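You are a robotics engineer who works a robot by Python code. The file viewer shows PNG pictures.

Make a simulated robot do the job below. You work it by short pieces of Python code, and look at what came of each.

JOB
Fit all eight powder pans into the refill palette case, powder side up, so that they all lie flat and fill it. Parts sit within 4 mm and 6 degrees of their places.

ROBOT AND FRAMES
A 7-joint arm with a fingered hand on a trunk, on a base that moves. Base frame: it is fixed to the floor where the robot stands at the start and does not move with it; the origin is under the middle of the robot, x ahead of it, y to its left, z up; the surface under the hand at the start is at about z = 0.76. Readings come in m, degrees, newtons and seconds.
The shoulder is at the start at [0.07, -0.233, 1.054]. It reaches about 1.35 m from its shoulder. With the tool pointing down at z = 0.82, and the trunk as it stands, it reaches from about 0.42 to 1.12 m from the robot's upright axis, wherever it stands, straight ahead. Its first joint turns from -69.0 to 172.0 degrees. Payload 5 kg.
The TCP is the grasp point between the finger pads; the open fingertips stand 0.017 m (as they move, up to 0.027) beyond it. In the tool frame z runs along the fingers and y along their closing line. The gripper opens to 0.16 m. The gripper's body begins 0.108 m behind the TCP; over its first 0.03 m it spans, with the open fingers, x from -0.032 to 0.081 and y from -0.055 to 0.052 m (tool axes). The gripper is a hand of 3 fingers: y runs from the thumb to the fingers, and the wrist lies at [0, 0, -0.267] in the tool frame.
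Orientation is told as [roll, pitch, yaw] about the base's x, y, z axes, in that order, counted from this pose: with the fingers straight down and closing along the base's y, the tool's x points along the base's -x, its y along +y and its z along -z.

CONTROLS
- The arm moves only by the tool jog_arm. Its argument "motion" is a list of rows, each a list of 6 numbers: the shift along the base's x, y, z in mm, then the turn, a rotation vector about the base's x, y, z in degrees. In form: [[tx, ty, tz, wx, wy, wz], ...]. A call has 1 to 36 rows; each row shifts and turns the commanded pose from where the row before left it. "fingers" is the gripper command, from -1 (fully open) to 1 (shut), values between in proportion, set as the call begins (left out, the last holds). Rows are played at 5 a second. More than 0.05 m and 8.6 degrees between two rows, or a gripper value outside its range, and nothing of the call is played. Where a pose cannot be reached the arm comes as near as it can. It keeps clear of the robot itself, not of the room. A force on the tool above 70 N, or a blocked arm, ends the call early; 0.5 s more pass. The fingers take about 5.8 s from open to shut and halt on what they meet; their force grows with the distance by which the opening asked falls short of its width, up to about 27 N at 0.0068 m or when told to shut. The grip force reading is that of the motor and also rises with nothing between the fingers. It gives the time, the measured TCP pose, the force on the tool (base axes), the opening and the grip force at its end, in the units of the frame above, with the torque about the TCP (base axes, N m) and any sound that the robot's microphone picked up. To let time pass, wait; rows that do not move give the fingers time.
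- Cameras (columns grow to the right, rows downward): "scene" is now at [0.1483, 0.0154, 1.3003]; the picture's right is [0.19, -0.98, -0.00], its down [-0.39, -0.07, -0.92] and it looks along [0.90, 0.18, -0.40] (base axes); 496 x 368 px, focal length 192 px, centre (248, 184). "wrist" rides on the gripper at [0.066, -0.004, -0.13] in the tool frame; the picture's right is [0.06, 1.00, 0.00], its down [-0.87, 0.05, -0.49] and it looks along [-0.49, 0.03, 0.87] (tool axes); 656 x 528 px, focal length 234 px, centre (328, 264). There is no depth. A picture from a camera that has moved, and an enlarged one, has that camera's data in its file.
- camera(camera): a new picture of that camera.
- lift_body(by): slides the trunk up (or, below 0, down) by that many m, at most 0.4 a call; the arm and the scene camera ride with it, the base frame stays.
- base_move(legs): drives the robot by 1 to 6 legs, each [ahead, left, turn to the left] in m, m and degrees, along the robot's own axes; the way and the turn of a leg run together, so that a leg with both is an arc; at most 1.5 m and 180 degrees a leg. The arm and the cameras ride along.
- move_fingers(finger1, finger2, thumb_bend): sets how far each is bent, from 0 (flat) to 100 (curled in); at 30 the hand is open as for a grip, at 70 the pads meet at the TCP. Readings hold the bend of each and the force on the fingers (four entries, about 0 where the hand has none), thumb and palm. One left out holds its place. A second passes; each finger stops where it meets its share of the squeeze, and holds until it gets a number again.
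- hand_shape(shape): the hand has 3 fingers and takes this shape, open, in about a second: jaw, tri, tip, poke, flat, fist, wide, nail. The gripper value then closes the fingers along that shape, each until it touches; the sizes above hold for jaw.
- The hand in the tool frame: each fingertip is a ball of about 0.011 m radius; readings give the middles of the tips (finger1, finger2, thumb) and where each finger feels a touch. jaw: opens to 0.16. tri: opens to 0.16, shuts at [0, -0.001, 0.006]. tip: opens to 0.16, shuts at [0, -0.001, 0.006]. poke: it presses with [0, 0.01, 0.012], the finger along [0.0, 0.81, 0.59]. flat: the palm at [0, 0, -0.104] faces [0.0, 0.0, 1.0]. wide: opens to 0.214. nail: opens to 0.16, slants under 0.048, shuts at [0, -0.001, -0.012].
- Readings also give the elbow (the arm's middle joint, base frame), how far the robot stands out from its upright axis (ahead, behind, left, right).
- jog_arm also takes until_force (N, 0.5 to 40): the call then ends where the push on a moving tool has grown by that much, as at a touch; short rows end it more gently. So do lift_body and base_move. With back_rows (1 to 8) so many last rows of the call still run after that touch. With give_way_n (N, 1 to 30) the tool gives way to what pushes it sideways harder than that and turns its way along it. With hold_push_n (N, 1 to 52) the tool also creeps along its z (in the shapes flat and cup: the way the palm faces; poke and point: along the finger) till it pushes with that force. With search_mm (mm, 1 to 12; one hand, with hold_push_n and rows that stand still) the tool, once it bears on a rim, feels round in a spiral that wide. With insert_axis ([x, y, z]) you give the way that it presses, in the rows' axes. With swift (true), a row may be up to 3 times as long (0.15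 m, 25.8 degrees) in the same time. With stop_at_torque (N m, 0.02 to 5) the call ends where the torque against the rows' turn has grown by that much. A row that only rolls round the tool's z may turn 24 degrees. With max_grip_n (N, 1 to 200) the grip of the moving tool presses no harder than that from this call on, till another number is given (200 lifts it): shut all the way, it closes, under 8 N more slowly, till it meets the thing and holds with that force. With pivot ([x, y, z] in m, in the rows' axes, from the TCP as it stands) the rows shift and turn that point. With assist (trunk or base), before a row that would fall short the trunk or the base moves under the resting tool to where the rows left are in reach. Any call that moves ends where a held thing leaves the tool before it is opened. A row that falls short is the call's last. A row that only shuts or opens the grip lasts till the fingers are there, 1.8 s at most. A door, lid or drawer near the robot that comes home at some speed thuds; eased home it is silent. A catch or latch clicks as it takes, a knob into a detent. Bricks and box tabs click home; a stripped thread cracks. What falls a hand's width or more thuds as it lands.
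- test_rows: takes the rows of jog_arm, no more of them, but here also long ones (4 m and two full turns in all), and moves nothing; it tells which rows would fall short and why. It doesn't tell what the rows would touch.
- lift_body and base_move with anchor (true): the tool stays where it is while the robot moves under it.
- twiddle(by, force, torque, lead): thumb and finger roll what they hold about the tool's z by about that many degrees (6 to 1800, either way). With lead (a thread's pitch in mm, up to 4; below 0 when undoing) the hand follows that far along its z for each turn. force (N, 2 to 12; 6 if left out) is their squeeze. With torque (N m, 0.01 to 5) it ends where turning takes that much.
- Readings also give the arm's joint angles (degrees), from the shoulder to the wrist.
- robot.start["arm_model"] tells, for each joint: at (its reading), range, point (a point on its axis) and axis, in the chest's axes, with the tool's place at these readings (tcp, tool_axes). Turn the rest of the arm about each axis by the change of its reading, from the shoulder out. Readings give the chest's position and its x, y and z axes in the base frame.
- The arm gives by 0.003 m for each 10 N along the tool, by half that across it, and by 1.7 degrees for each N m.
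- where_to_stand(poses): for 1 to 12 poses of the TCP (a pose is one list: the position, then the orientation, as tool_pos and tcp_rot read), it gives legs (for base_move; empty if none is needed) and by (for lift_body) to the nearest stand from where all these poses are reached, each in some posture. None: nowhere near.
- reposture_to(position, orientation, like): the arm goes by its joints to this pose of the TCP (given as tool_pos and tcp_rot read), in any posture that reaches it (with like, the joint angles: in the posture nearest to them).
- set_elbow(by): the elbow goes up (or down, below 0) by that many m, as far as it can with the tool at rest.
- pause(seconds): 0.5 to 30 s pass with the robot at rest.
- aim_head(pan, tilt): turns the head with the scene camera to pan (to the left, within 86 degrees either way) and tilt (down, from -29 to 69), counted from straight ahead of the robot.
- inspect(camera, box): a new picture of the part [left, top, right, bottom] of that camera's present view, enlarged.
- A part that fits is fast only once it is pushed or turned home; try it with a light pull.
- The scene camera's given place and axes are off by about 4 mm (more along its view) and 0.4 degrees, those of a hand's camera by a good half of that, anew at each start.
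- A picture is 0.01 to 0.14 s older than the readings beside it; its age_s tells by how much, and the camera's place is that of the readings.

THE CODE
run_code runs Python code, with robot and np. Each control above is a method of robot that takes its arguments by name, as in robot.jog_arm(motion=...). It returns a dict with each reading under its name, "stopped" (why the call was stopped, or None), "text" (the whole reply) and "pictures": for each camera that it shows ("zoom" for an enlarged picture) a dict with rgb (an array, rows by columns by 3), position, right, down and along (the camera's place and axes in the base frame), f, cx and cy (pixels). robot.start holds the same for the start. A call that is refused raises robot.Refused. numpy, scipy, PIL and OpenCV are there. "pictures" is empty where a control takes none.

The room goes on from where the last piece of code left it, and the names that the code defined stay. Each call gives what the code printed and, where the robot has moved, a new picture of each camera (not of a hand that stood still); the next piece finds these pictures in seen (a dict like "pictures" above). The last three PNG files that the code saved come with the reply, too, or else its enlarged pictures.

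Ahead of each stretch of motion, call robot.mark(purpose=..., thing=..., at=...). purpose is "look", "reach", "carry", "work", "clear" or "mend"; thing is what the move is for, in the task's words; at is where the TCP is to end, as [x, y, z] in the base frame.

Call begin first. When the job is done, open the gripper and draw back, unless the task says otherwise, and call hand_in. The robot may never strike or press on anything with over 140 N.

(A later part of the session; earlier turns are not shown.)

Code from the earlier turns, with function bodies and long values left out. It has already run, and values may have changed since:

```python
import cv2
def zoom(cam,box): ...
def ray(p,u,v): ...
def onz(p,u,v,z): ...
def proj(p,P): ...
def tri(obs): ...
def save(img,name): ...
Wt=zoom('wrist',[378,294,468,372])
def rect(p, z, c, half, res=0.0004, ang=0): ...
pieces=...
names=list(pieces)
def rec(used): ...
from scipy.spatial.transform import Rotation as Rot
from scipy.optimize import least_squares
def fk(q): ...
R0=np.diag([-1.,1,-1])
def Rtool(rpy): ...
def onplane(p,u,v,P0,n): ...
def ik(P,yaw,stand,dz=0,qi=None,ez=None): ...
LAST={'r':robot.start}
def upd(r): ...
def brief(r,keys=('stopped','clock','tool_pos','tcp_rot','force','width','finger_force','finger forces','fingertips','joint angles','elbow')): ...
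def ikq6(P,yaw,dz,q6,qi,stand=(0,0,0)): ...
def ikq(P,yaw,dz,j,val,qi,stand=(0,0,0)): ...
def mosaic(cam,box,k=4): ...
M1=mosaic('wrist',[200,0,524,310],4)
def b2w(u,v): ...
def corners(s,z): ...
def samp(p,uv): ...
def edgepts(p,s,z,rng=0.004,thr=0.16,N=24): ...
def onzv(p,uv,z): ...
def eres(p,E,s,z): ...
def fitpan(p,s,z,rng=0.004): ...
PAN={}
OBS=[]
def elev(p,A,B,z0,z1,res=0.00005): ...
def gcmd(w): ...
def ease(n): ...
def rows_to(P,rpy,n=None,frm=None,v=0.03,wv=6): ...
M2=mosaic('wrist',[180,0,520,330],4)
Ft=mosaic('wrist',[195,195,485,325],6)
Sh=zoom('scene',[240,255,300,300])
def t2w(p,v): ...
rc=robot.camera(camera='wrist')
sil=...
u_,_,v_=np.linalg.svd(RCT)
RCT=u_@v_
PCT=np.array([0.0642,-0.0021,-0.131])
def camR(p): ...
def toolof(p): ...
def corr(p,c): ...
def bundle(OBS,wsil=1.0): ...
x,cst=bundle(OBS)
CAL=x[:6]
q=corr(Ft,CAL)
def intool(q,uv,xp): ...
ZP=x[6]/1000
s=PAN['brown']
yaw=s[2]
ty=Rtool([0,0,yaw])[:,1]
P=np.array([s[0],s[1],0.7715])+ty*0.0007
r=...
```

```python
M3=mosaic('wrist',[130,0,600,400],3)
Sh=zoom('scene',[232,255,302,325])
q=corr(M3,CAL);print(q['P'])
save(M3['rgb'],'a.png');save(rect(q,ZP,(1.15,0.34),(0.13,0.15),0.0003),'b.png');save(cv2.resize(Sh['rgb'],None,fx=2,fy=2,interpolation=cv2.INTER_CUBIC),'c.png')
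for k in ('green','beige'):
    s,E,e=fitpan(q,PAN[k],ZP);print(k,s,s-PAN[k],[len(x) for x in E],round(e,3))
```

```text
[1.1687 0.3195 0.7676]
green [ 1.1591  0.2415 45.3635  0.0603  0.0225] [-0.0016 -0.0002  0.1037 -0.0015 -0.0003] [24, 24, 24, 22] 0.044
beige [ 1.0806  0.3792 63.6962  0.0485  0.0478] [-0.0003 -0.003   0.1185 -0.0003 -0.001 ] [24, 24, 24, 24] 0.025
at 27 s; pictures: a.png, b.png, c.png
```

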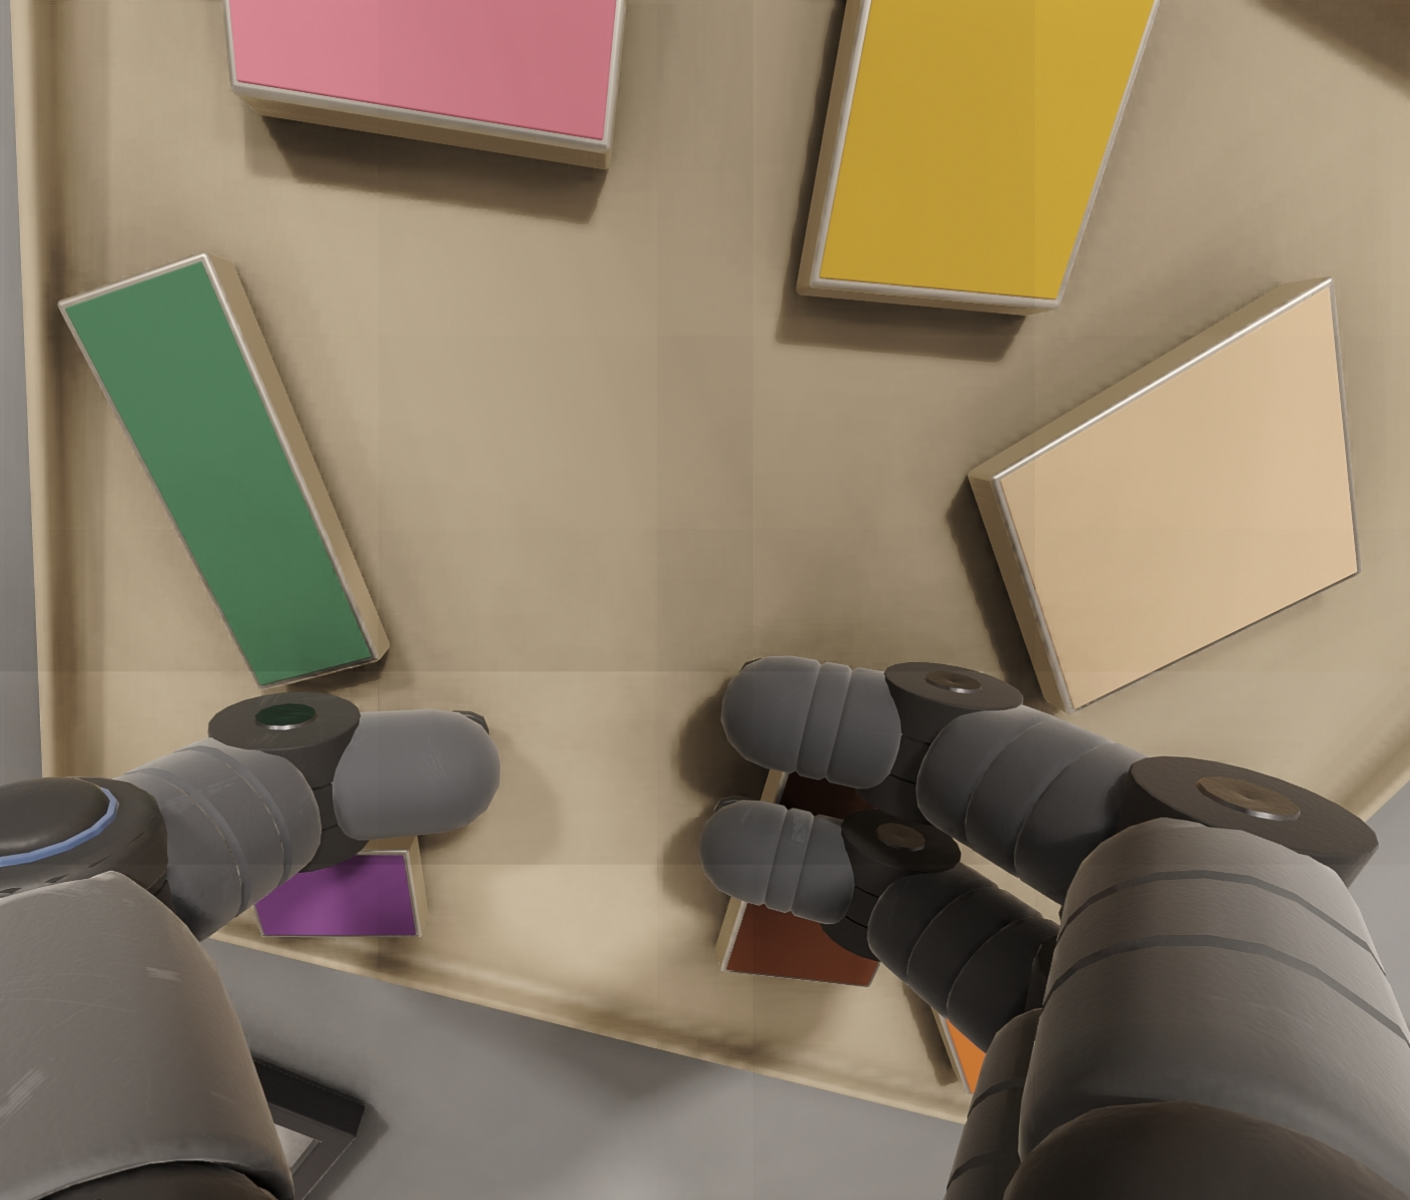

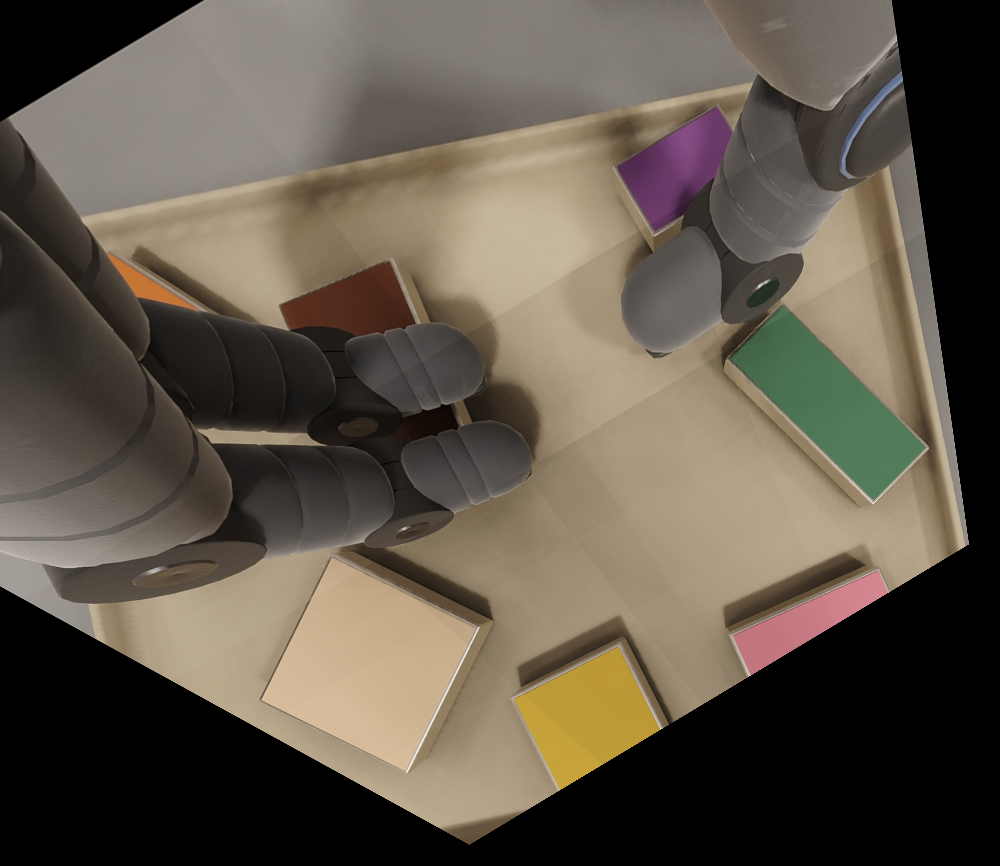

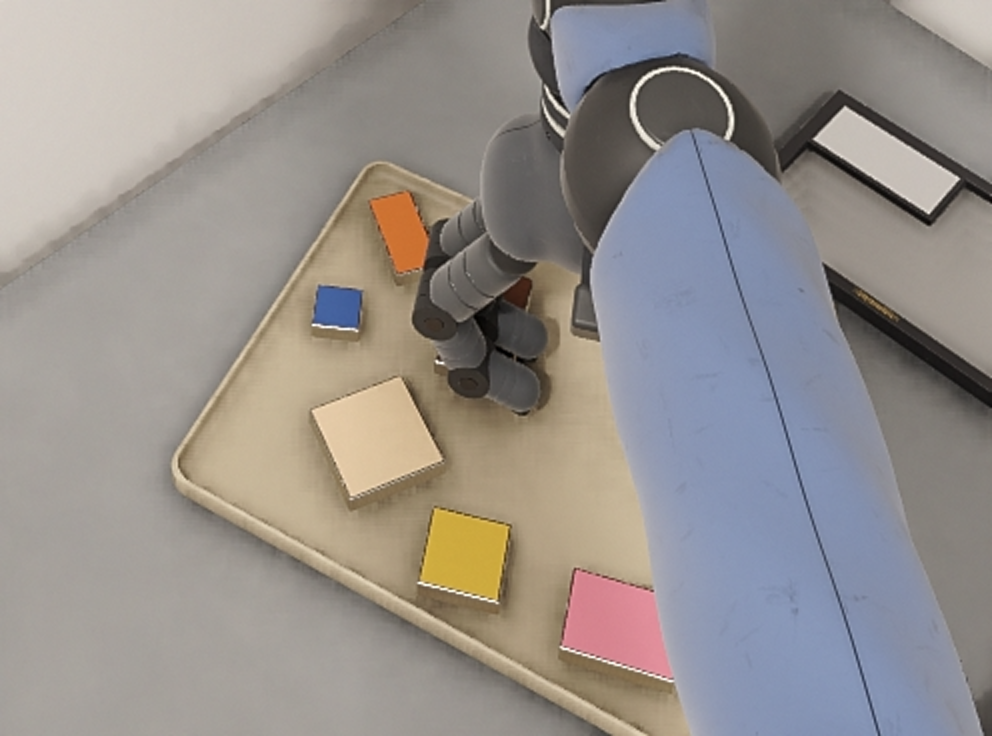

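```python
def drows(d,dyaw=0,n=None,v=0.03,wv=6):
    d=np.array(d)*1000
    if n is None: n=max(1,int(np.ceil(np.linalg.norm(d)/1000/v)),int(np.ceil(abs(dyaw)/wv)))
    return [[*map(float,d*a),0,0,float(dyaw*a)] for a in ease(n)]
def sm(t): t=np.clip(t,0,1);return t*t*(3-2*t)
def arc(P,yaw,zt,up=3,n=None,dn=3,v=0.028,wv=5.4,rp=(0,0)):
    # rise, travel and sink in one flowing path
    r=LAST['r'];p0=np.array(r['tool_pos']);P=np.array(P,float);d=P-p0
    dy=(yaw-r['tcp_rot'][2]+180)%360-180
    if n is None: n=max(3,int(np.ceil(np.linalg.norm(d[:2])/v)),int(np.ceil(abs(dy)/wv)))
    s0=max(0,up-1);N=s0+n+max(0,dn-2);k=np.arange(N+1)
    h=sm((k-s0)/n);z=p0[2]+(zt-p0[2])*sm(k/(up+1))+(P[2]-zt)*sm((k-(N-dn-1))/(dn+1))
    T=np.c_[h*d[0]*1000,h*d[1]*1000,z*1000,0*h,0*h,h*dy]
    return np.diff(T,axis=0).tolist()
def fitpan3(q,s,z,rng=0.004,fixz=False):
    s=np.array(s,float)
    for it in range(3):
        E=edgepts(q,s,z,rng if it==0 else 0.002,N=36);z0=z
        o=least_squares(lambda v:np.r_[eres(q,E,[v[0]/1000,v[1]/1000,v[2],s[3],s[4]],v[3]/1000),(v[3]-z0*1000)*(30 if fixz else 0.05)],[s[0]*1000,s[1]*1000,s[2],z*1000],loss='soft_l1' if it==0 else 'cauchy',f_scale=.15)
        s[:3]=o.x[:3]/[1000,1000,1];z=o.x[3]/1000
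    return s,z,E,float(np.median(abs(o.fun)))
def draw(q,polys,E=None,img=None):
    im=q['rgb'].copy() if img is None else img
    for P,c in polys: cv2.polylines(im,[np.round((proj(q,P)-.5)*16).astype(np.int32)],True,c,1,cv2.LINE_AA,4)
    if E is not None:
        for e in E:
            for u,v in e: cv2.circle(im,(int(u),int(v)),2,(255,255,0),-1)
    return im
PAN['brown'][:3]=[1.1675,0.3795,22]
robot.mark(purpose='mend',thing='brown powder pan (found shifted on the tray)',at=[1.1675,0.380,0.771])
r=upd(robot.jog_arm(motion=arc([1.1675,0.380,0.786],22,0.792,up=3,n=4,dn=2)));brief(r)
Mh=mosaic('wrist',[246,180,410,312],4);q=corr(Mh,CAL)
s,z,E,e=fitpan3(q,PAN['brown'],ZP);print(s,z,[len(a) for a in E],e,q['P'])
print('in tool',q['R'].T@(np.r_[s[:2],z]-q['P'])*1000)
save(draw(q,[(corners(s,z),(0,255,0))],E),'a.png')
```

```text
{'stopped': None, 'clock': 29.0, 'tool_pos': [1.1669, 0.3805, 0.7853], 'tcp_rot': [0.2, -0.2, 22.5], 'force': [-1.1, 0.1, 0.0], 'width': 0.0398, 'finger_force': 0.1, 'finger forces': [0.0, 0.1, 0.0, 0.1, 0.0, 0.0], 'fingertips': [[0.0147, 0.0298, -0.0117], [-0.0148, 0.0313, -0.0116], [0.0005, -0.0325, -0.0124]], 'joint angles': [33.9, -11.1, -16.5, 62.8, 1.9, -97.8, -64.7], 'elbow': [0.8238, -0.0134, 1.0192]}
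[ 1.1683  0.3797 22.5585  0.0618  0.0358] 0.772444371132031 [23, 36, 35, 36] 0.03625262213712459 [1.167  0.3788 0.7848]
in tool [-1.6078  0.318  12.3831]
at 29 s; pictures: scene, wrist, a.png
```

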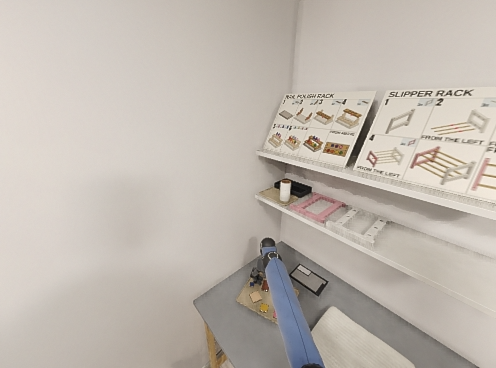

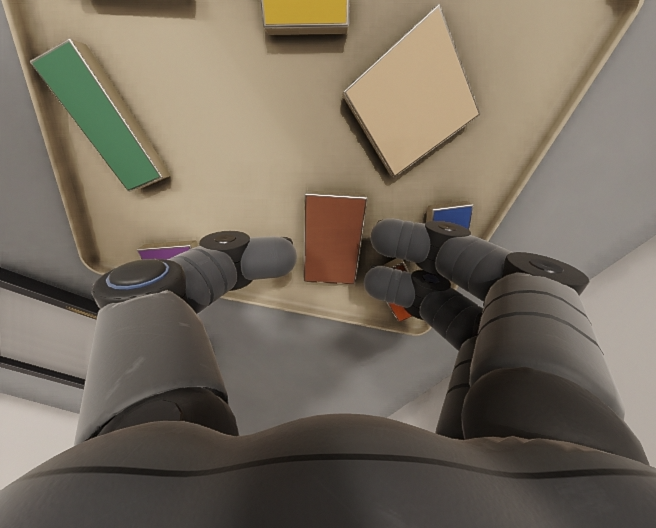

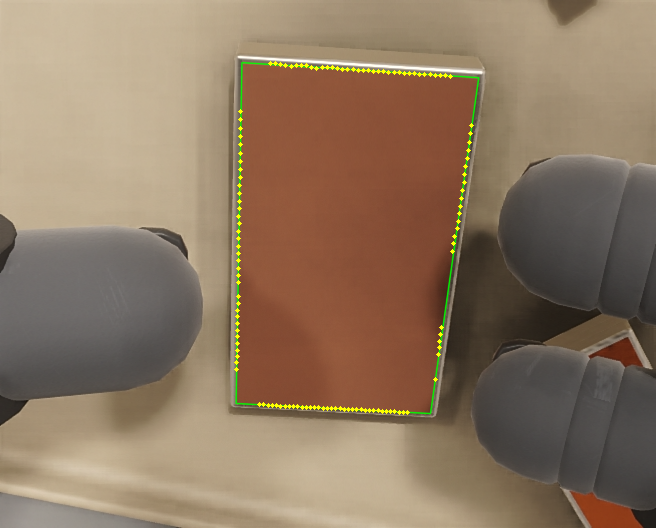

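```python
PAN['brown']=s
d=np.r_[s[:2],z]-(q['P']+q['R']@np.array([0,-0.0005,-0.002]));print(d)
robot.mark(purpose='reach',thing='brown powder pan',at=(q['P']+d).tolist())
r=upd(robot.jog_arm(motion=drows(d,0,n=4)));brief(r)
if max(r['finger forces'])<0.6:
    r=upd(robot.jog_arm(motion=[[0]*6],fingers=1,max_grip_n=5));print(r['text'])
Mg=mosaic('wrist',[246,190,410,322],4);q=corr(Mg,CAL)
s,z,E,e=fitpan3(q,PAN['brown'],ZP);print(s,z,[len(a) for a in E],e,q['P'])
print('in tool',q['R'].T@(np.r_[s[:2],z]-q['P'])*1000)
save(draw(q,[(corners(s,z),(0,255,0))],E),'a.png')
```

```text
[ 0.0012  0.0014 -0.0144]
{'stopped': None, 'clock': 30.2, 'tool_pos': [1.168, 0.3822, 0.7712], 'tcp_rot': [0.2, -0.1, 22.5], 'force': [-0.2, 0.9, -0.1], 'width': 0.0398, 'finger_force': 0.1, 'finger forces': [0.0, 0.0, 0.0, 0.0, 0.0, 0.0], 'fingertips': [[0.0147, 0.0298, -0.0117], [-0.0148, 0.0313, -0.0116], [0.0005, -0.0325, -0.0124]], 'joint angles': [34.2, -11.3, -16.4, 60.7, 1.8, -96.1, -64.6], 'elbow': [0.8261, -0.0132, 1.0222]}
clock: 35.8
tool_pos: [1.168, 0.382, 0.7711]
tcp_rot: [0.2, -0.1, 22.5]
force: [-0.4, -0.2, 0.7]
mean force: [0.16, -0.08, 1.0]
wrist_torque: [-0.02, 0.01, -0.03]
width: 0.0026
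finger_force: 0.0
shape: nail
bend: [73.0, 72.0, 84.0]
finger forces: [0.5, 0.2, 0.0, 0.0, 0.4, 0.1]
fingertips: [[0.0155, 0.0132, -0.012], [-0.0149, 0.0163, -0.0113], [0.0, -0.008, -0.0144]]
touch: [[0.0155, 0.0056, -0.0019], -, [0.0001, -0.008, -0.0016]]
joint angles: [34.2, -11.3, -16.4, 60.7, 1.8, -96.1, -64.6]
elbow: [0.8261, -0.0132, 1.0222]
joints allow a turn about the tool's z of: [120.0, -200.0]
trunk travel left (down, up): [-0.845, 0.095]
robot x, y, heading: [0.413, -0.1218, 30.0]
stands out: [0.954, 0.28, 0.28, 0.316]
chest position: [0.4217, -0.1174, 1.4542]
chest axes: [[0.8668, 0.4986, -0.0046], [-0.4986, 0.8668, 0.0011], [0.0046, 0.0013, 1.0]]
head pan, tilt: [10.9, 23.1]
stopped in row 1: the held thing left the tool; the commanded pose is now the measured one
[ 1.1302  0.4697 22.9529  0.0618  0.0358] 0.772729021072966 [0, 0, 0, 0] 0.0 [1.1678 0.381  0.7707]
in tool [ 0.6629 96.3384 -1.8475]
at 36 s; pictures: scene, wrist, a.png
```

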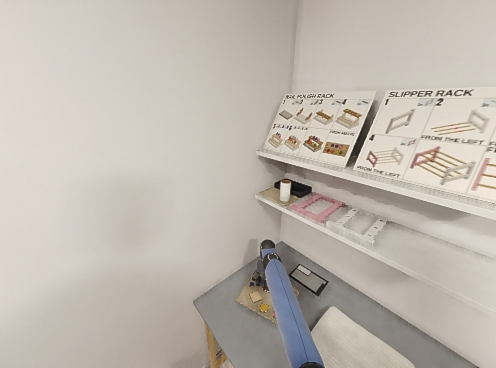

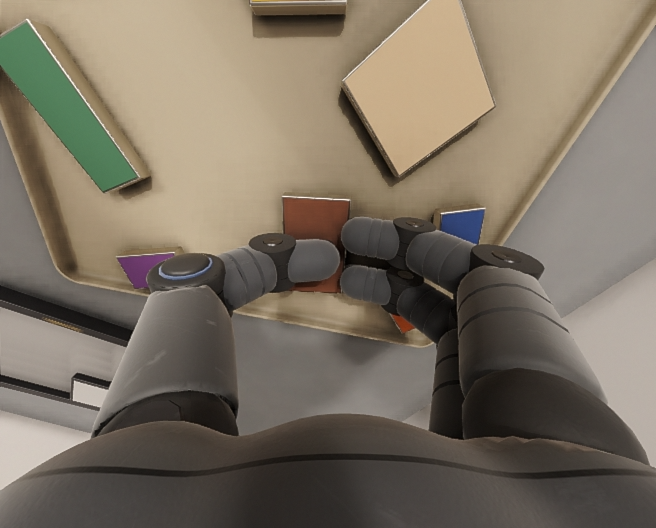

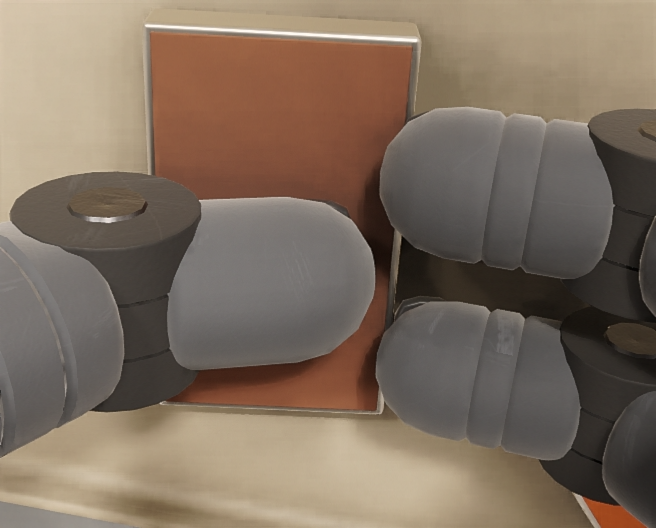

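```python
q=corr(Mg,CAL)
s=PAN['brown'].copy();s[:2]+=q['R'][:2,1]*-0.0105
s,z,E,e=fitpan3(q,s,ZP);print(s,z,[len(a) for a in E],e,q['P'])
print('in tool',q['R'].T@(np.r_[s[:2],z]-q['P'])*1000)
def ballfit(q,pts,r_,x0):
    o=least_squares(lambda v:np.r_[[np.linalg.norm(np.cross(ray(q,*uv),q['P']+q['R']@v/1000-q['position']))*1000-r_ for uv in pts],(v[0]-x0[0])*3],x0);return o.x,o.fun.round(2)
print(ballfit(q,[(380,180),(386,150),(405,122),(386,213),(412,243),(450,260),(470,107)],10.17,[14.7,14,-12]))
print(ballfit(q,[(376,368),(381,340),(382,395),(405,422),(440,436),(455,301)],10.17,[-14.7,14,-12]))
print(ballfit(q,[(375,280),(370,247),(350,217),(370,312),(350,340),(290,197)],11.88,[0.5,-8,-14]))
for uv in [(146,27),(420,40),(383,411),(162,402)]: print(q['R'].T@(onz(q,*uv,z)-q['P'])*1000)
sb=s.copy()
# pan side height and rim height
q3=corr(M3,CAL);s3,z3,_,_=fitpan3(q3,PAN['beige'],ZP-0.002);print(s3,z3);s3[3:]+=0.002;Cn=corners(s3,z3)
ims=[elev(q3,Cn[i],Cn[(i+1)%4],z3-0.014,z3+0.003) for i in (0,1)]
save(np.vstack(ims),'a.png')
ims=[]
for p in (Wt,M1,M2,M3):
    qq=corr(p,CAL);sg,zg,_,_=fitpan3(qq,PAN['green'],ZP-(0.002 if p is M3 else 0),fixz=p in (Wt,) if False else p is Wt)
    ims.append(rect(qq,zg,sg[:2]+np.array([0.035,-0.0]),(0.075,0.05),0.00025,10.6))
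save(np.hstack(ims),'b.png')
save(draw(q,[(corners(sb,z),(0,255,0))],E),'c.png')
```

```text
[ 1.1731  0.3681 22.9341  0.0618  0.0358] 0.7728561850042792 [5, 35, 0, 26] 0.040279764043246374 [1.1678 0.381  0.7707]
in tool [ -0.0112 -13.9952  -2.2325]
(array([14.7233, 13.6325, -9.701 ]), array([-0.15,  0.07,  0.42, -0.09, -0.13,  0.57,  0.27,  0.07]))
(array([-14.6961,  15.7199, -11.7791]), array([-0.02,  0.09, -0.01, -0.08,  0.18,  0.11,  0.01]))
(array([  0.4957,  -7.8519, -14.412 ]), array([-0.15,  0.07,  0.18,  0.03, -0.1 , -0.25, -0.01]))
[ 31.5025 -29.3381  -2.2418]
[32.0713  7.7986 -2.1547]
[-30.6492   8.5246  -2.2058]
[-31.1035 -28.8031  -2.2932]
[ 1.0801  0.38   63.6616  0.0488  0.0488] 0.7721154767579147
Traceback (most recent call last):
  File "code26", line 16, in <module>
    save(np.vstack(ims),'a.png')
         ~~~~~~~~~^^^^^
ValueError: all the input array dimensions except for the concatenation axis must match exactly, but along dimension 1, the array at index 0 has size 1137 and the array at index 1 has size 1136
at 36 s; pictures: none, as the robot has not moved
```

```python
save(np.vstack([a[:,:1130] for a in ims]),'a.png')
ims=[]
for p in (Wt,M1,M2,M3):
    qq=corr(p,CAL);sg,zg,_,_=fitpan3(qq,PAN['green'],ZP-(0.0015 if p is M3 else 0),fixz=True);print(sg,zg,qq['position'])
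    ims.append(rect(qq,zg,sg[:2]+np.array([0.035,-0.0]),(0.075,0.05),0.00025,10.6))
save(np.hstack(ims),'b.png')
```

```text
[ 1.1607  0.2415 45.2508  0.0618  0.0228] 0.7729545395841823 [0.7332 0.0438 1.1659]
[ 1.1604  0.2416 45.0919  0.0618  0.0228] 0.7729516638317082 [1.0923 0.2944 1.0254]
[ 1.1609  0.2417 45.2897  0.0618  0.0228] 0.7729510577823657 [1.1087 0.2888 0.9445]
[ 1.1599  0.2412 45.341   0.0618  0.0228] 0.7714486882806452 [1.1147 0.2838 0.8972]
at 36 s; pictures: a.png, b.png
```

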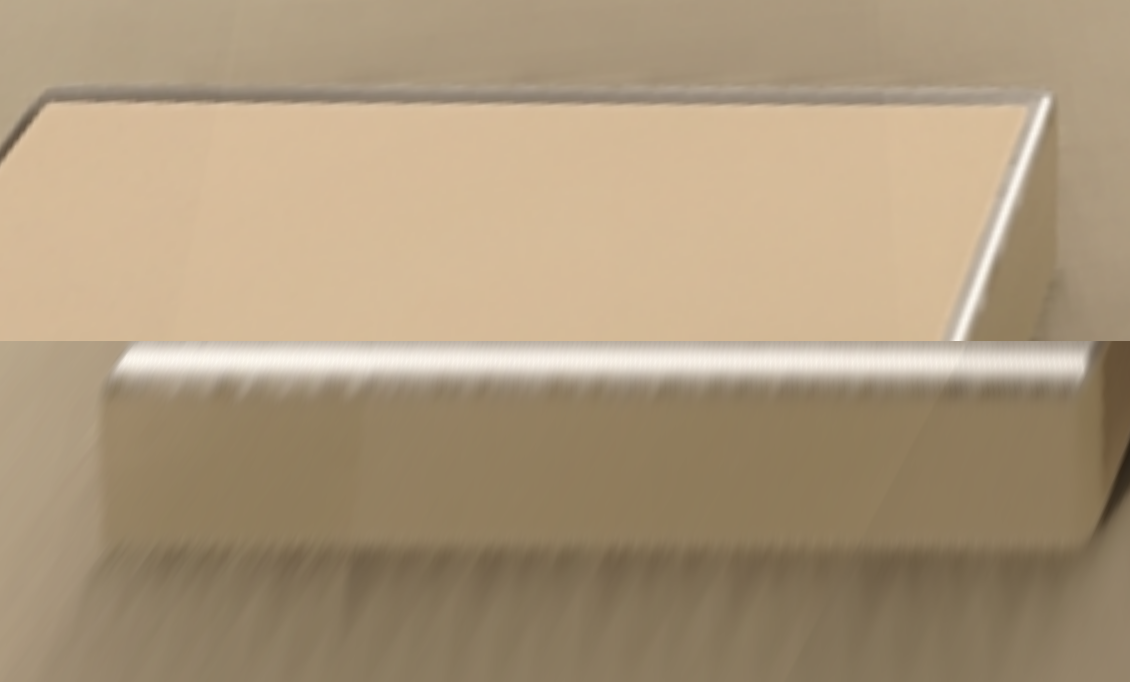

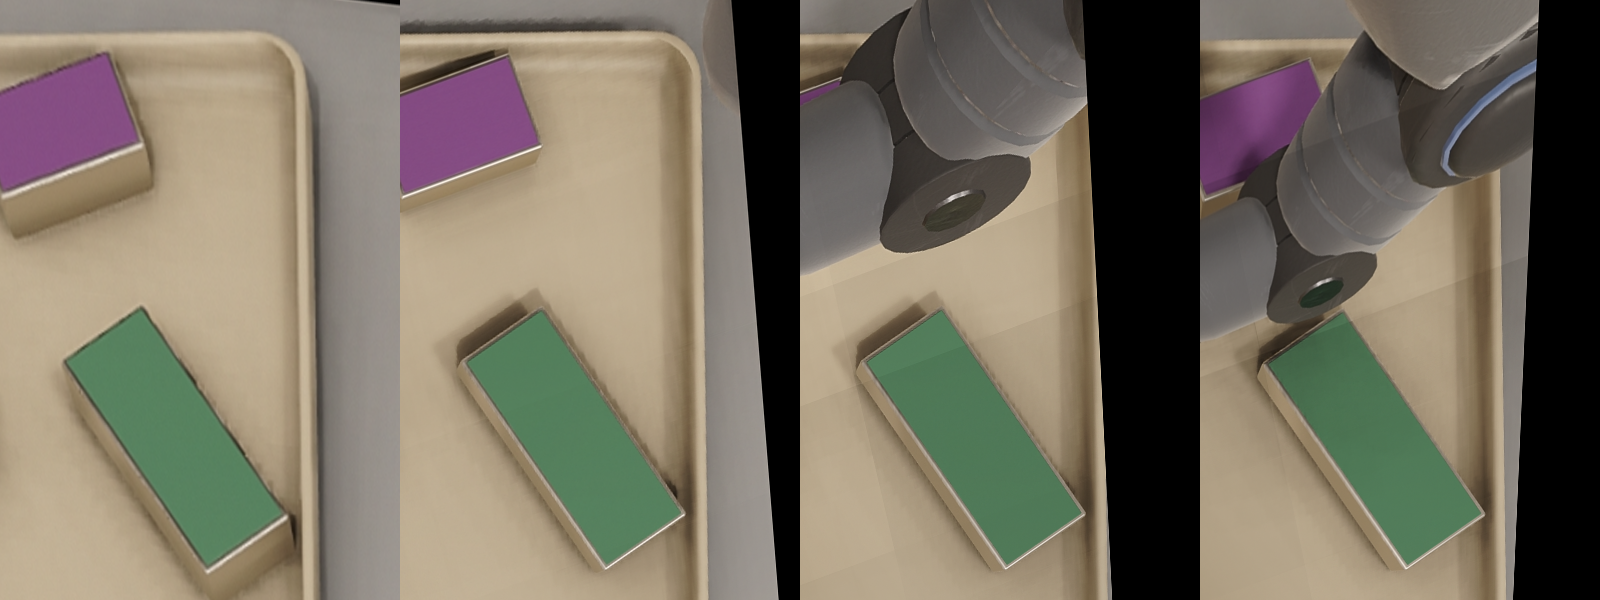

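```python
cb=q['P']+q['R']@np.array([0.45,-10.45,-2.2])/1000;PAN['brown'][:3]=[cb[0],cb[1],22.95]
q1=corr(M1,CAL)
def old2w(u,v):
    w=b2w(u,v);return onz(q1,*proj(M1,[w[0],w[1],0.777]),ZP)[:2]
RIM=[(old2w(110,223),old2w(880,71)),(old2w(920,100),old2w(1043,705)),(old2w(1015,752),old2w(245,909)),(old2w(201,880),old2w(79,265))]
def outer(k):
    s=PAN[k].copy();s[3:]+=0.0013;return s
def drect(p,s):
    a=np.radians(s[2]);d=np.array(p)-s[:2];l=np.abs([d@[np.cos(a),np.sin(a)],d@[-np.sin(a),np.cos(a)]])-s[3:]/2
    return np.linalg.norm(np.maximum(l,0))+min(l.max(),0)
def drim(p):
    o=[]
    for A,B in RIM:
        n=np.array([-(B-A)[1],(B-A)[0]]);n/=np.linalg.norm(n)
        if n@(np.array([1.13,0.34])-A)<0:n=-n
        o.append(n@(p-A))
    return min(o)
for k in names:
    s=outer(k)
    for j in range(4):
        yaw=(s[2]+90*j+180)%360-180;w=s[4] if j%2==0 else s[3];ln=s[3] if j%2==0 else s[4]
        R=Rtool([0,0,yaw])[:2,:2];best=None;out=[]
        m=max(0,ln/2-0.0165)
        for ox in sorted({0,-m,m}):
            res=[]
            for tx,ty,rr in [(0.015,w/2+.010,.010),(-0.015,w/2+.010,.010),(0,-w/2-.0107,.0107)]:
                p=s[:2]+R@[tx+ox,ty]
                res.append(((drim(p)-rr)*1000,min(((drect(p,outer(o))-rr)*1000,o) for o in names if o!=k)))
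            pm=min(a[1] for a in res)
            out.append('ox %+.0f rimF %.1f rimT %.1f %s %.1f'%(ox*1000,min(res[0][0],res[1][0]),res[2][0],pm[1],pm[0]))
        print(k,'yaw %.0f w %.0f |'%(yaw,w*1000),' | '.join(out))
save(draw(q1,[(np.array([[*A,ZP],[*B,ZP]]),(255,0,0)) for A,B in RIM]+[(corners(outer(k),ZP),(0,255,0)) for k in names]),'a.png')
```

```text
pink yaw 114 w 37 | ox -9 rimF -5.6 rimT 48.9 yellow 28.4 | ox +0 rimF -3.8 rimT 40.5 green 21.7 | ox +9 rimF -2.0 rimT 32.2 green 13.7
pink yaw -156 w 50 | ox -2 rimF -3.1 rimT 16.9 yellow 9.1 | ox +0 rimF -2.6 rimT 18.9 yellow 9.2 | ox +2 rimF -2.2 rimT 20.9 yellow 9.3
pink yaw -66 w 37 | ox -9 rimF 18.1 rimT -0.1 green 2.0 | ox +0 rimF 26.4 rimT -2.0 green 8.8 | ox +9 rimF 34.8 rimT -3.8 green 16.6
pink yaw 24 w 50 | ox -2 rimF 7.1 rimT -0.3 yellow 11.2 | ox +0 rimF 5.1 rimT -0.7 yellow 11.3 | ox +2 rimF 3.1 rimT -1.2 yellow 11.2
yellow yaw 117 w 37 | ox -2 rimF -10.3 rimT 48.8 beige 9.5 | ox +0 rimF -9.7 rimT 49.3 beige 11.1 | ox +2 rimF -9.2 rimT 49.8 beige 12.7
yellow yaw -153 w 37 | ox -2 rimF 12.8 rimT 11.4 pink 10.4 | ox +0 rimF 14.8 rimT 13.4 pink 10.5 | ox +2 rimF 16.7 rimT 15.4 pink 10.6
yellow yaw -63 w 37 | ox -2 rimF 45.9 rimT -6.6 beige 3.7 | ox +0 rimF 45.4 rimT -7.2 beige 2.5 | ox +2 rimF 44.8 rimT -7.7 beige 1.2
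yellow yaw 27 w 37 | ox -2 rimF 1.8 rimT 30.7 beige 3.6 | ox +0 rimF -0.2 rimT 28.7 beige 5.2 | ox +2 rimF -2.2 rimT 26.7 beige 6.8
brown yaw 23 w 37 | ox -15 rimF 28.3 rimT 30.5 orange 2.5 | ox +0 rimF 43.0 rimT 45.3 orange 6.4 | ox +15 rimF 57.8 rimT 60.0 beige 9.7
brown yaw 113 w 63 | ox -2 rimF 87.6 rimT 10.3 beige 10.9 | ox +0 rimF 89.6 rimT 9.8 beige 12.4 | ox +2 rimF 89.1 rimT 9.4 beige 14.0
brown yaw -157 w 37 | ox -15 rimF 46.2 rimT 69.8 beige 20.9 | ox +0 rimF 31.4 rimT 57.1 orange 17.4 | ox +15 rimF 16.7 rimT 42.4 orange 5.2
brown yaw -67 w 63 | ox -2 rimF 7.8 rimT 92.2 orange 21.4 | ox +0 rimF 8.2 rimT 92.6 orange 19.6 | ox +2 rimF 8.6 rimT 93.0 orange 17.9
green yaw 45 w 24 | ox -15 rimF 38.2 rimT 8.6 pink 34.8 | ox +0 rimF 29.8 rimT 0.2 pink 20.7 | ox +15 rimF 21.4 rimT -8.2 pink 6.7
green yaw 135 w 63 | ox +0 rimF -15.8 rimT 42.7 pink 1.3
green yaw -135 w 24 | ox -15 rimF -15.2 rimT 29.6 pink 19.7 | ox +0 rimF -6.8 rimT 38.0 pink 33.8 | ox +15 rimF 1.5 rimT 46.4 purple 26.6
green yaw -45 w 63 | ox +0 rimF 30.5 rimT -4.4 pink 14.7
purple yaw 121 w 24 | ox -2 rimF 25.9 rimT -11.9 green 18.9 | ox +0 rimF 25.3 rimT -12.6 green 19.5 | ox +2 rimF 24.6 rimT -13.3 green 20.3
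purple yaw -149 w 37 | ox +0 rimF -14.2 rimT 18.6 green 32.2
purple yaw -59 w 24 | ox -2 rimF -17.0 rimT 29.6 green 16.4 | ox +0 rimF -16.3 rimT 30.2 green 16.6 | ox +2 rimF -15.6 rimT 30.9 green 17.1
purple yaw 31 w 37 | ox +0 rimF 4.9 rimT -1.0 green 31.9
orange yaw 57 w 24 | ox -9 rimF -7.2 rimT 2.6 blue 14.8 | ox +0 rimF -1.1 rimT 8.5 blue 7.4 | ox +9 rimF 5.0 rimT 14.5 blue 1.8
orange yaw 147 w 50 | ox +0 rimF 39.1 rimT -1.2 brown 3.8
orange yaw -123 w 24 | ox -9 rimF 5.2 rimT 14.5 brown 4.6 | ox +0 rimF -0.7 rimT 8.4 brown 11.2 | ox +9 rimF -6.6 rimT 2.3 brown 18.8
orange yaw -33 w 50 | ox +0 rimF -10.5 rimT 49.7 brown 15.1
blue yaw 124 w 24 | ox +0 rimF 10.6 rimT 7.0 beige 11.8
blue yaw -146 w 24 | ox +0 rimF 31.1 rimT -5.5 orange 1.4
blue yaw -56 w 24 | ox +0 rimF -5.9 rimT 24.1 orange 3.8
blue yaw 34 w 24 | ox +0 rimF -9.8 rimT 36.7 orange 14.0
beige yaw 64 w 50 | ox -9 rimF 22.1 rimT 81.8 brown 7.8 | ox +0 rimF 16.9 rimT 81.2 brown 13.5 | ox +9 rimF 11.6 rimT 75.9 brown 20.0
beige yaw 154 w 50 | ox -9 rimF 13.6 rimT 33.1 yellow -1.0 | ox +0 rimF 20.3 rimT 38.3 yellow -0.2 | ox +9 rimF 27.1 rimT 43.6 yellow 4.9
beige yaw -116 w 50 | ox -9 rimF 66.8 rimT 19.6 brown 10.2 | ox +0 rimF 72.1 rimT 24.9 brown 6.6 | ox +9 rimF 70.2 rimT 30.1 brown 7.0
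beige yaw -26 w 50 | ox -9 rimF 35.6 rimT 37.8 yellow -2.9 | ox +0 rimF 30.4 rimT 31.0 yellow 1.8 | ox +9 rimF 25.1 rimT 24.3 yellow 8.6
at 36 s; pictures: a.png
```

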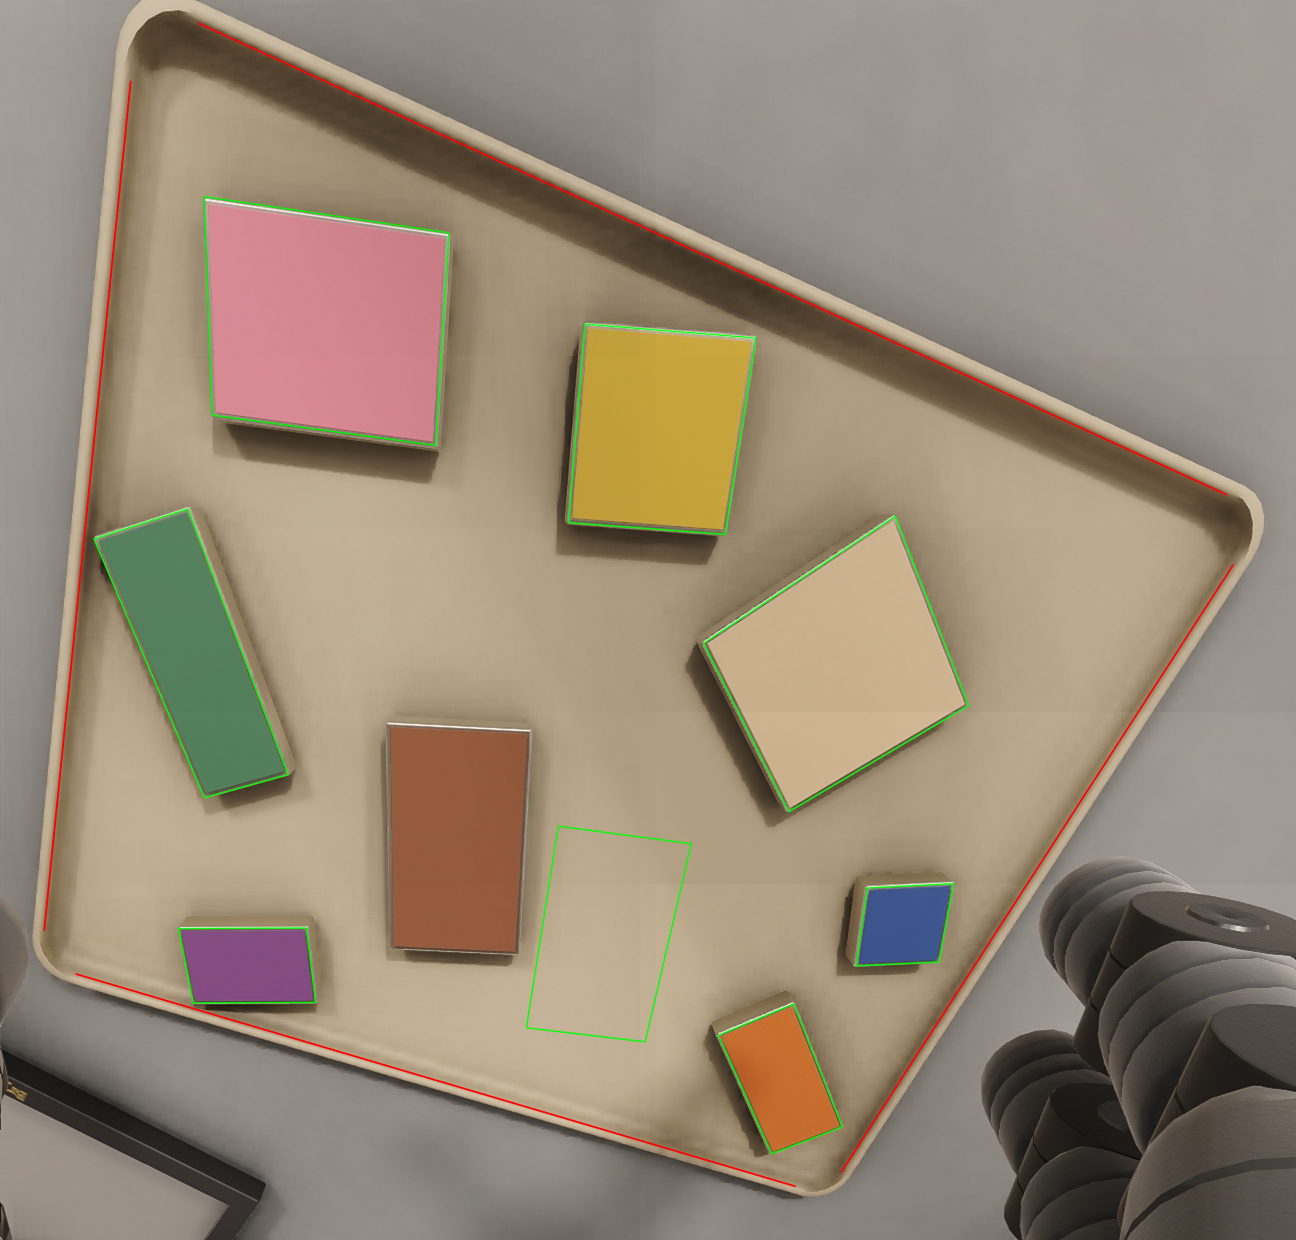

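```python
s=PAN['brown']
robot.mark(purpose='mend',thing='brown powder pan (nail pinch slid off)',at=[float(s[0]),float(s[1]),0.806])
r=upd(robot.jog_arm(motion=[[0,0,4,0,0,0],[0,0,10,0,0,0],[1,-3,14,0,0,0],[1,-3,12,0,0,0]]));brief(r)
r=upd(robot.hand_shape(shape='jaw'));brief(r)
r=upd(robot.jog_arm(motion=rows_to([s[0],s[1],0.806],[0,0,s[2]],n=18),fingers=gcmd(0.048),max_grip_n=200));print(r['text'])
def hover(k,box=[246,170,410,302],guess=None,show=True):
    global q,Mh
    Mh=mosaic('wrist',box,4);q=corr(Mh,CAL)
    s,z,E,e=fitpan3(q,PAN[k] if guess is None else guess[0],ZP if guess is None else guess[1])
    rel=q['R'].T@(np.r_[s[:2],z]-q['P']);rpy=Rot.from_matrix(q['R']@R0).as_euler('xyz',degrees=True)
    print(k,s[:3],round(z,4),[len(a) for a in E],round(e,3),'tool',q['P'],rpy.round(2),'in tool',(rel*1000).round(2),'dyaw',round((s[2]-rpy[2]+45)%90-45,2))
    if show: save(draw(q,[(corners(s,z),(0,255,0))],E),'a.png')
    return s,z,rel,rpy
s,z,rel,rpy=hover('brown')
```

```text
{'stopped': None, 'clock': 37.1, 'tool_pos': [1.1715, 0.3752, 0.8116], 'tcp_rot': [0.2, -0.1, 22.5], 'force': [-0.1, 0.4, -0.7], 'width': 0.0, 'finger_force': 4.9, 'finger forces': [0.1, 0.1, 0.0, 0.0, 0.1, 0.0], 'fingertips': [[0.0153, 0.008, -0.0123], [-0.0142, 0.0098, -0.012], [0.0, -0.0061, -0.014]], 'joint angles': [34.2, -10.9, -16.1, 65.3, 1.3, -100.6, -64.5], 'elbow': [0.8266, -0.0169, 1.0192]}
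{'stopped': None, 'clock': 38.0, 'tool_pos': [1.1706, 0.3744, 0.8116], 'tcp_rot': [0.2, -0.1, 22.5], 'force': [0.1, -0.4, 1.4], 'width': 0.1502, 'finger_force': 0.1, 'finger forces': [0.1, 0.0, 0.1, 0.0, 0.1, 0.0], 'fingertips': [[0.015, 0.0848, 0.0071], [-0.0153, 0.0879, 0.0068], [-0.0004, -0.0879, 0.0067]], 'joint angles': [34.2, -10.9, -16.1, 65.4, 1.3, -100.7, -64.5], 'elbow': [0.8266, -0.0169, 1.0192]}
clock: 43.8
tool_pos: [1.1701, 0.3733, 0.805]
tcp_rot: [0.3, 0.0, 22.9]
force: [-0.2, -0.2, 1.1]
wrist_torque: [0.02, -0.02, -0.01]
width: 0.0481
finger_force: 0.1
shape: jaw
bend: [58.0, 58.0, 58.0]
finger forces: [0.1, 0.0, 0.1, 0.1, 0.0, 0.0]
fingertips: [[0.0152, 0.0337, 0.0069], [-0.0155, 0.0343, 0.0068], [0.0003, -0.0356, 0.0053]]
joint angles: [34.0, -10.9, -15.8, 65.0, 0.9, -100.2, -64.8]
elbow: [0.8257, -0.019, 1.0195]
joints allow a turn about the tool's z of: [310.0, -180.0]
trunk travel left (down, up): [-0.845, 0.095]
robot x, y, heading: [0.413, -0.1218, 30.0]
stands out: [0.954, 0.28, 0.28, 0.316]
chest position: [0.4217, -0.1174, 1.4541]
chest axes: [[0.8668, 0.4986, -0.0046], [-0.4986, 0.8668, 0.0012], [0.0046, 0.0013, 1.0]]
head pan, tilt: [10.9, 23.1]
brown [ 1.1729  0.369  21.9277] 0.7727 [36, 36, 25, 36] 0.04 tool [1.1702 0.3719 0.8047] [ 0.05  0.02 23.05] in tool [-1.38 -3.72 31.97] dyaw -1.12
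at 44 s; pictures: scene, wrist, a.png
```

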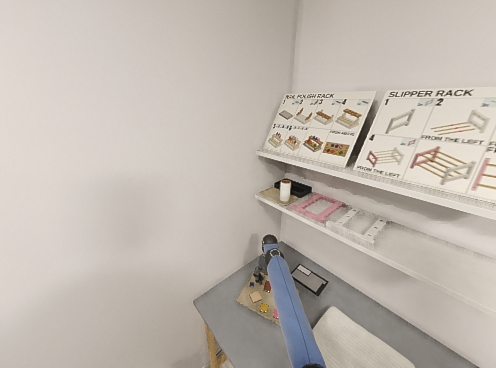

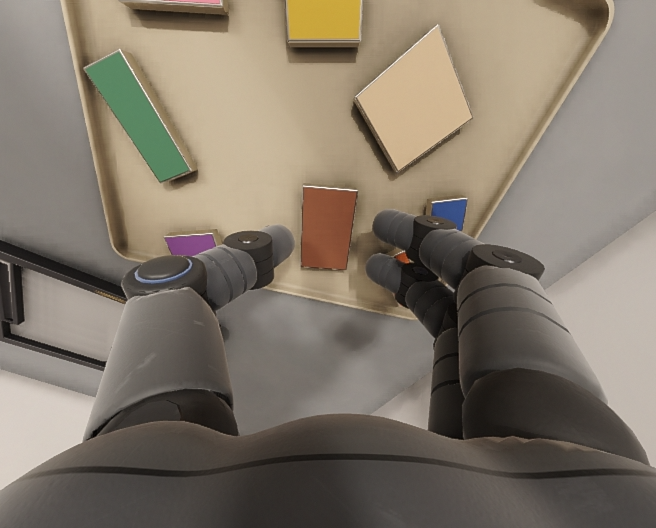

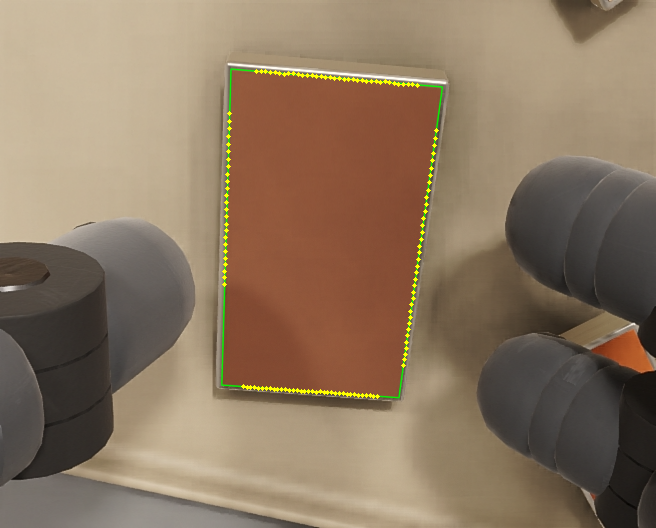

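```python
PAN['brown']=s
d=np.r_[s[:2],z]-(q['P']+q['R']@np.array([0,-0.0003,0.0105]));print(d)
robot.mark(purpose='reach',thing='brown powder pan',at=(q['P']+d).tolist())
r=upd(robot.jog_arm(motion=drows(d,-1.1,n=5)));brief(r)
if max(r['finger forces'])<0.6:
    r=upd(robot.jog_arm(motion=[[0]*6],fingers=1,max_grip_n=5));print(r['text'])
s,z,rel,rpy=hover('brown')
```

```text
[ 0.0026 -0.0026 -0.0215]
{'stopped': None, 'clock': 45.3, 'tool_pos': [1.1739, 0.3711, 0.7852], 'tcp_rot': [-0.2, 0.0, 21.9], 'force': [0.1, 1.2, 0.9], 'width': 0.0481, 'finger_force': 0.0, 'finger forces': [0.0, 0.1, 0.0, 0.1, 0.0, 0.1], 'fingertips': [[0.0152, 0.0337, 0.0069], [-0.0155, 0.0343, 0.0068], [0.0003, -0.0356, 0.0053]], 'joint angles': [34.0, -10.6, -16.0, 62.7, 1.1, -98.1, -64.0], 'elbow': [0.8321, -0.0216, 1.0197]}
clock: 46.7
tool_pos: [1.1746, 0.3716, 0.7838]
tcp_rot: [-0.2, 0.0, 21.9]
force: [0.2, -0.1, 3.3]
mean force: [-0.08, 0.07, 1.03]
wrist_torque: [-0.01, 0.03, -0.02]
width: 0.0303
finger_force: 4.8
shape: jaw
bend: [63.0, 63.0, 62.0]
finger forces: [1.8, 1.8, 0.1, 0.0, 4.1, 0.0]
fingertips: [[0.0148, 0.025, 0.0058], [-0.015, 0.0245, 0.006], [0.0003, -0.0287, 0.005]]
touch: [[0.0149, 0.0182, 0.0126], [-0.0147, 0.0181, 0.0121], [-0.0001, -0.0202, 0.0122]]
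joint angles: [34.1, -10.6, -16.1, 62.7, 1.1, -98.1, -64.0]
elbow: [0.8277, -0.0204, 1.0185]
joints allow a turn about the tool's z of: [150.0, -190.0]
trunk travel left (down, up): [-0.845, 0.095]
robot x, y, heading: [0.413, -0.1218, 30.0]
stands out: [0.955, 0.28, 0.28, 0.316]
chest position: [0.4215, -0.1177, 1.4542]
chest axes: [[0.8668, 0.4986, -0.0044], [-0.4986, 0.8669, 0.0012], [0.0044, 0.0011, 1.0]]
head pan, tilt: [10.9, 23.1]
brown [ 1.1722  0.3683 21.8599] 0.7718 [9, 36, 21, 36] 0.041 tool [1.1731 0.3699 0.7834] [-0.19  0.06 22.01] in tool [ 1.36 -1.15 11.59] dyaw -0.15
at 47 s; pictures: scene, wrist, a.png
```

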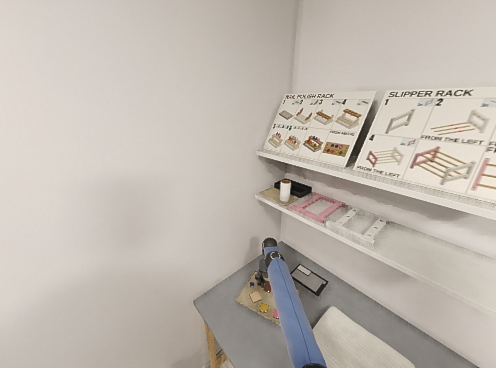

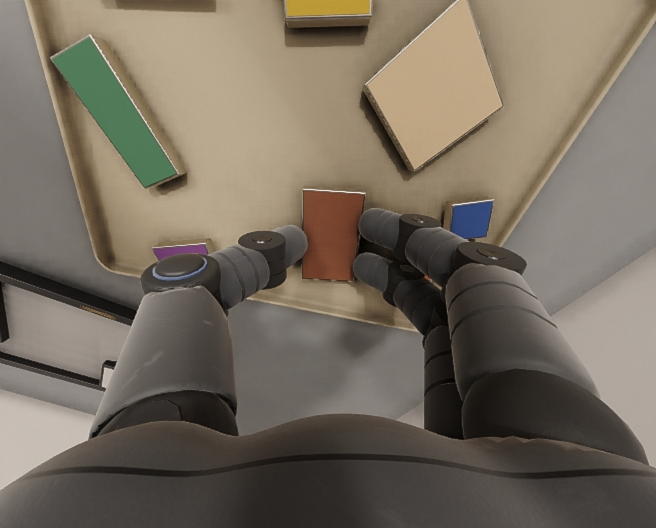

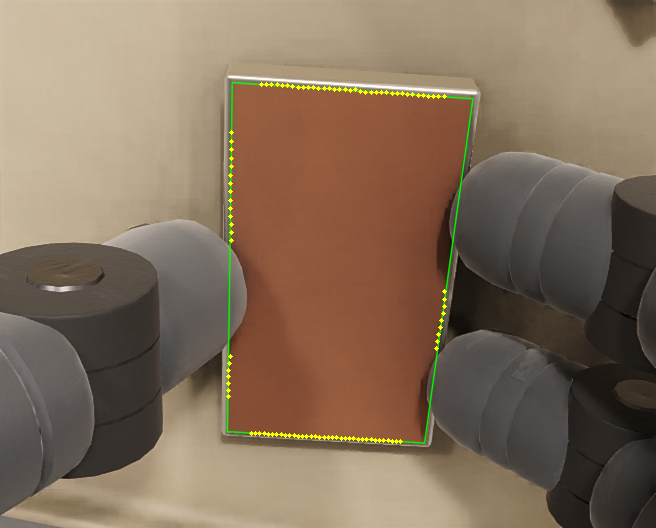

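```python
def held(k,rel,dy,**kw):
    r=LAST['r'];P=np.array(r['tool_pos'])+Rtool(r['tcp_rot'])@rel
    s=PAN[k].copy();s[:3]=[P[0],P[1],r['tcp_rot'][2]+dy]
    return hover(k,guess=(s,P[2]),**kw)
robot.mark(purpose='carry',thing='brown powder pan',at=[1.345,0.29,0.787])
r=upd(robot.jog_arm(motion=drows([0,0,0.005],0,n=3)));brief(r);print(r.get('touch'))
s,z,rel,rpy=held('brown',rel,0)
```

```text
{'stopped': 'stopped in row 3: the held thing left the tool; the commanded pose is now the measured one', 'clock': 48.0, 'tool_pos': [1.1728, 0.3714, 0.7894], 'tcp_rot': [-0.2, 0.0, 21.9], 'force': [-0.2, 1.2, 1.5], 'width': 0.0184, 'finger_force': 0.0, 'finger forces': [0.1, 1.2, 0.0, 0.0, 0.3, 0.0], 'fingertips': [[0.0147, 0.0197, 0.006], [-0.0151, 0.0176, 0.0063], [-0.0005, -0.0194, 0.0043]], 'joint angles': [34.0, -10.6, -16.1, 63.4, 1.1, -98.7, -63.9], 'elbow': [0.8271, -0.0198, 1.0195]}
[None, [-0.0131, 0.0162, 0.017], [-0.007, -0.0219, 0.0184]]
brown [ 1.1734  0.3665 21.7906] 0.7728 [0, 36, 0, 31] 0.033 tool [1.1729 0.3695 0.7889] [-0.24  0.07 21.99] in tool [ 0.66 -2.96 16.13] dyaw -0.2
at 48 s; pictures: scene, wrist, a.png
```

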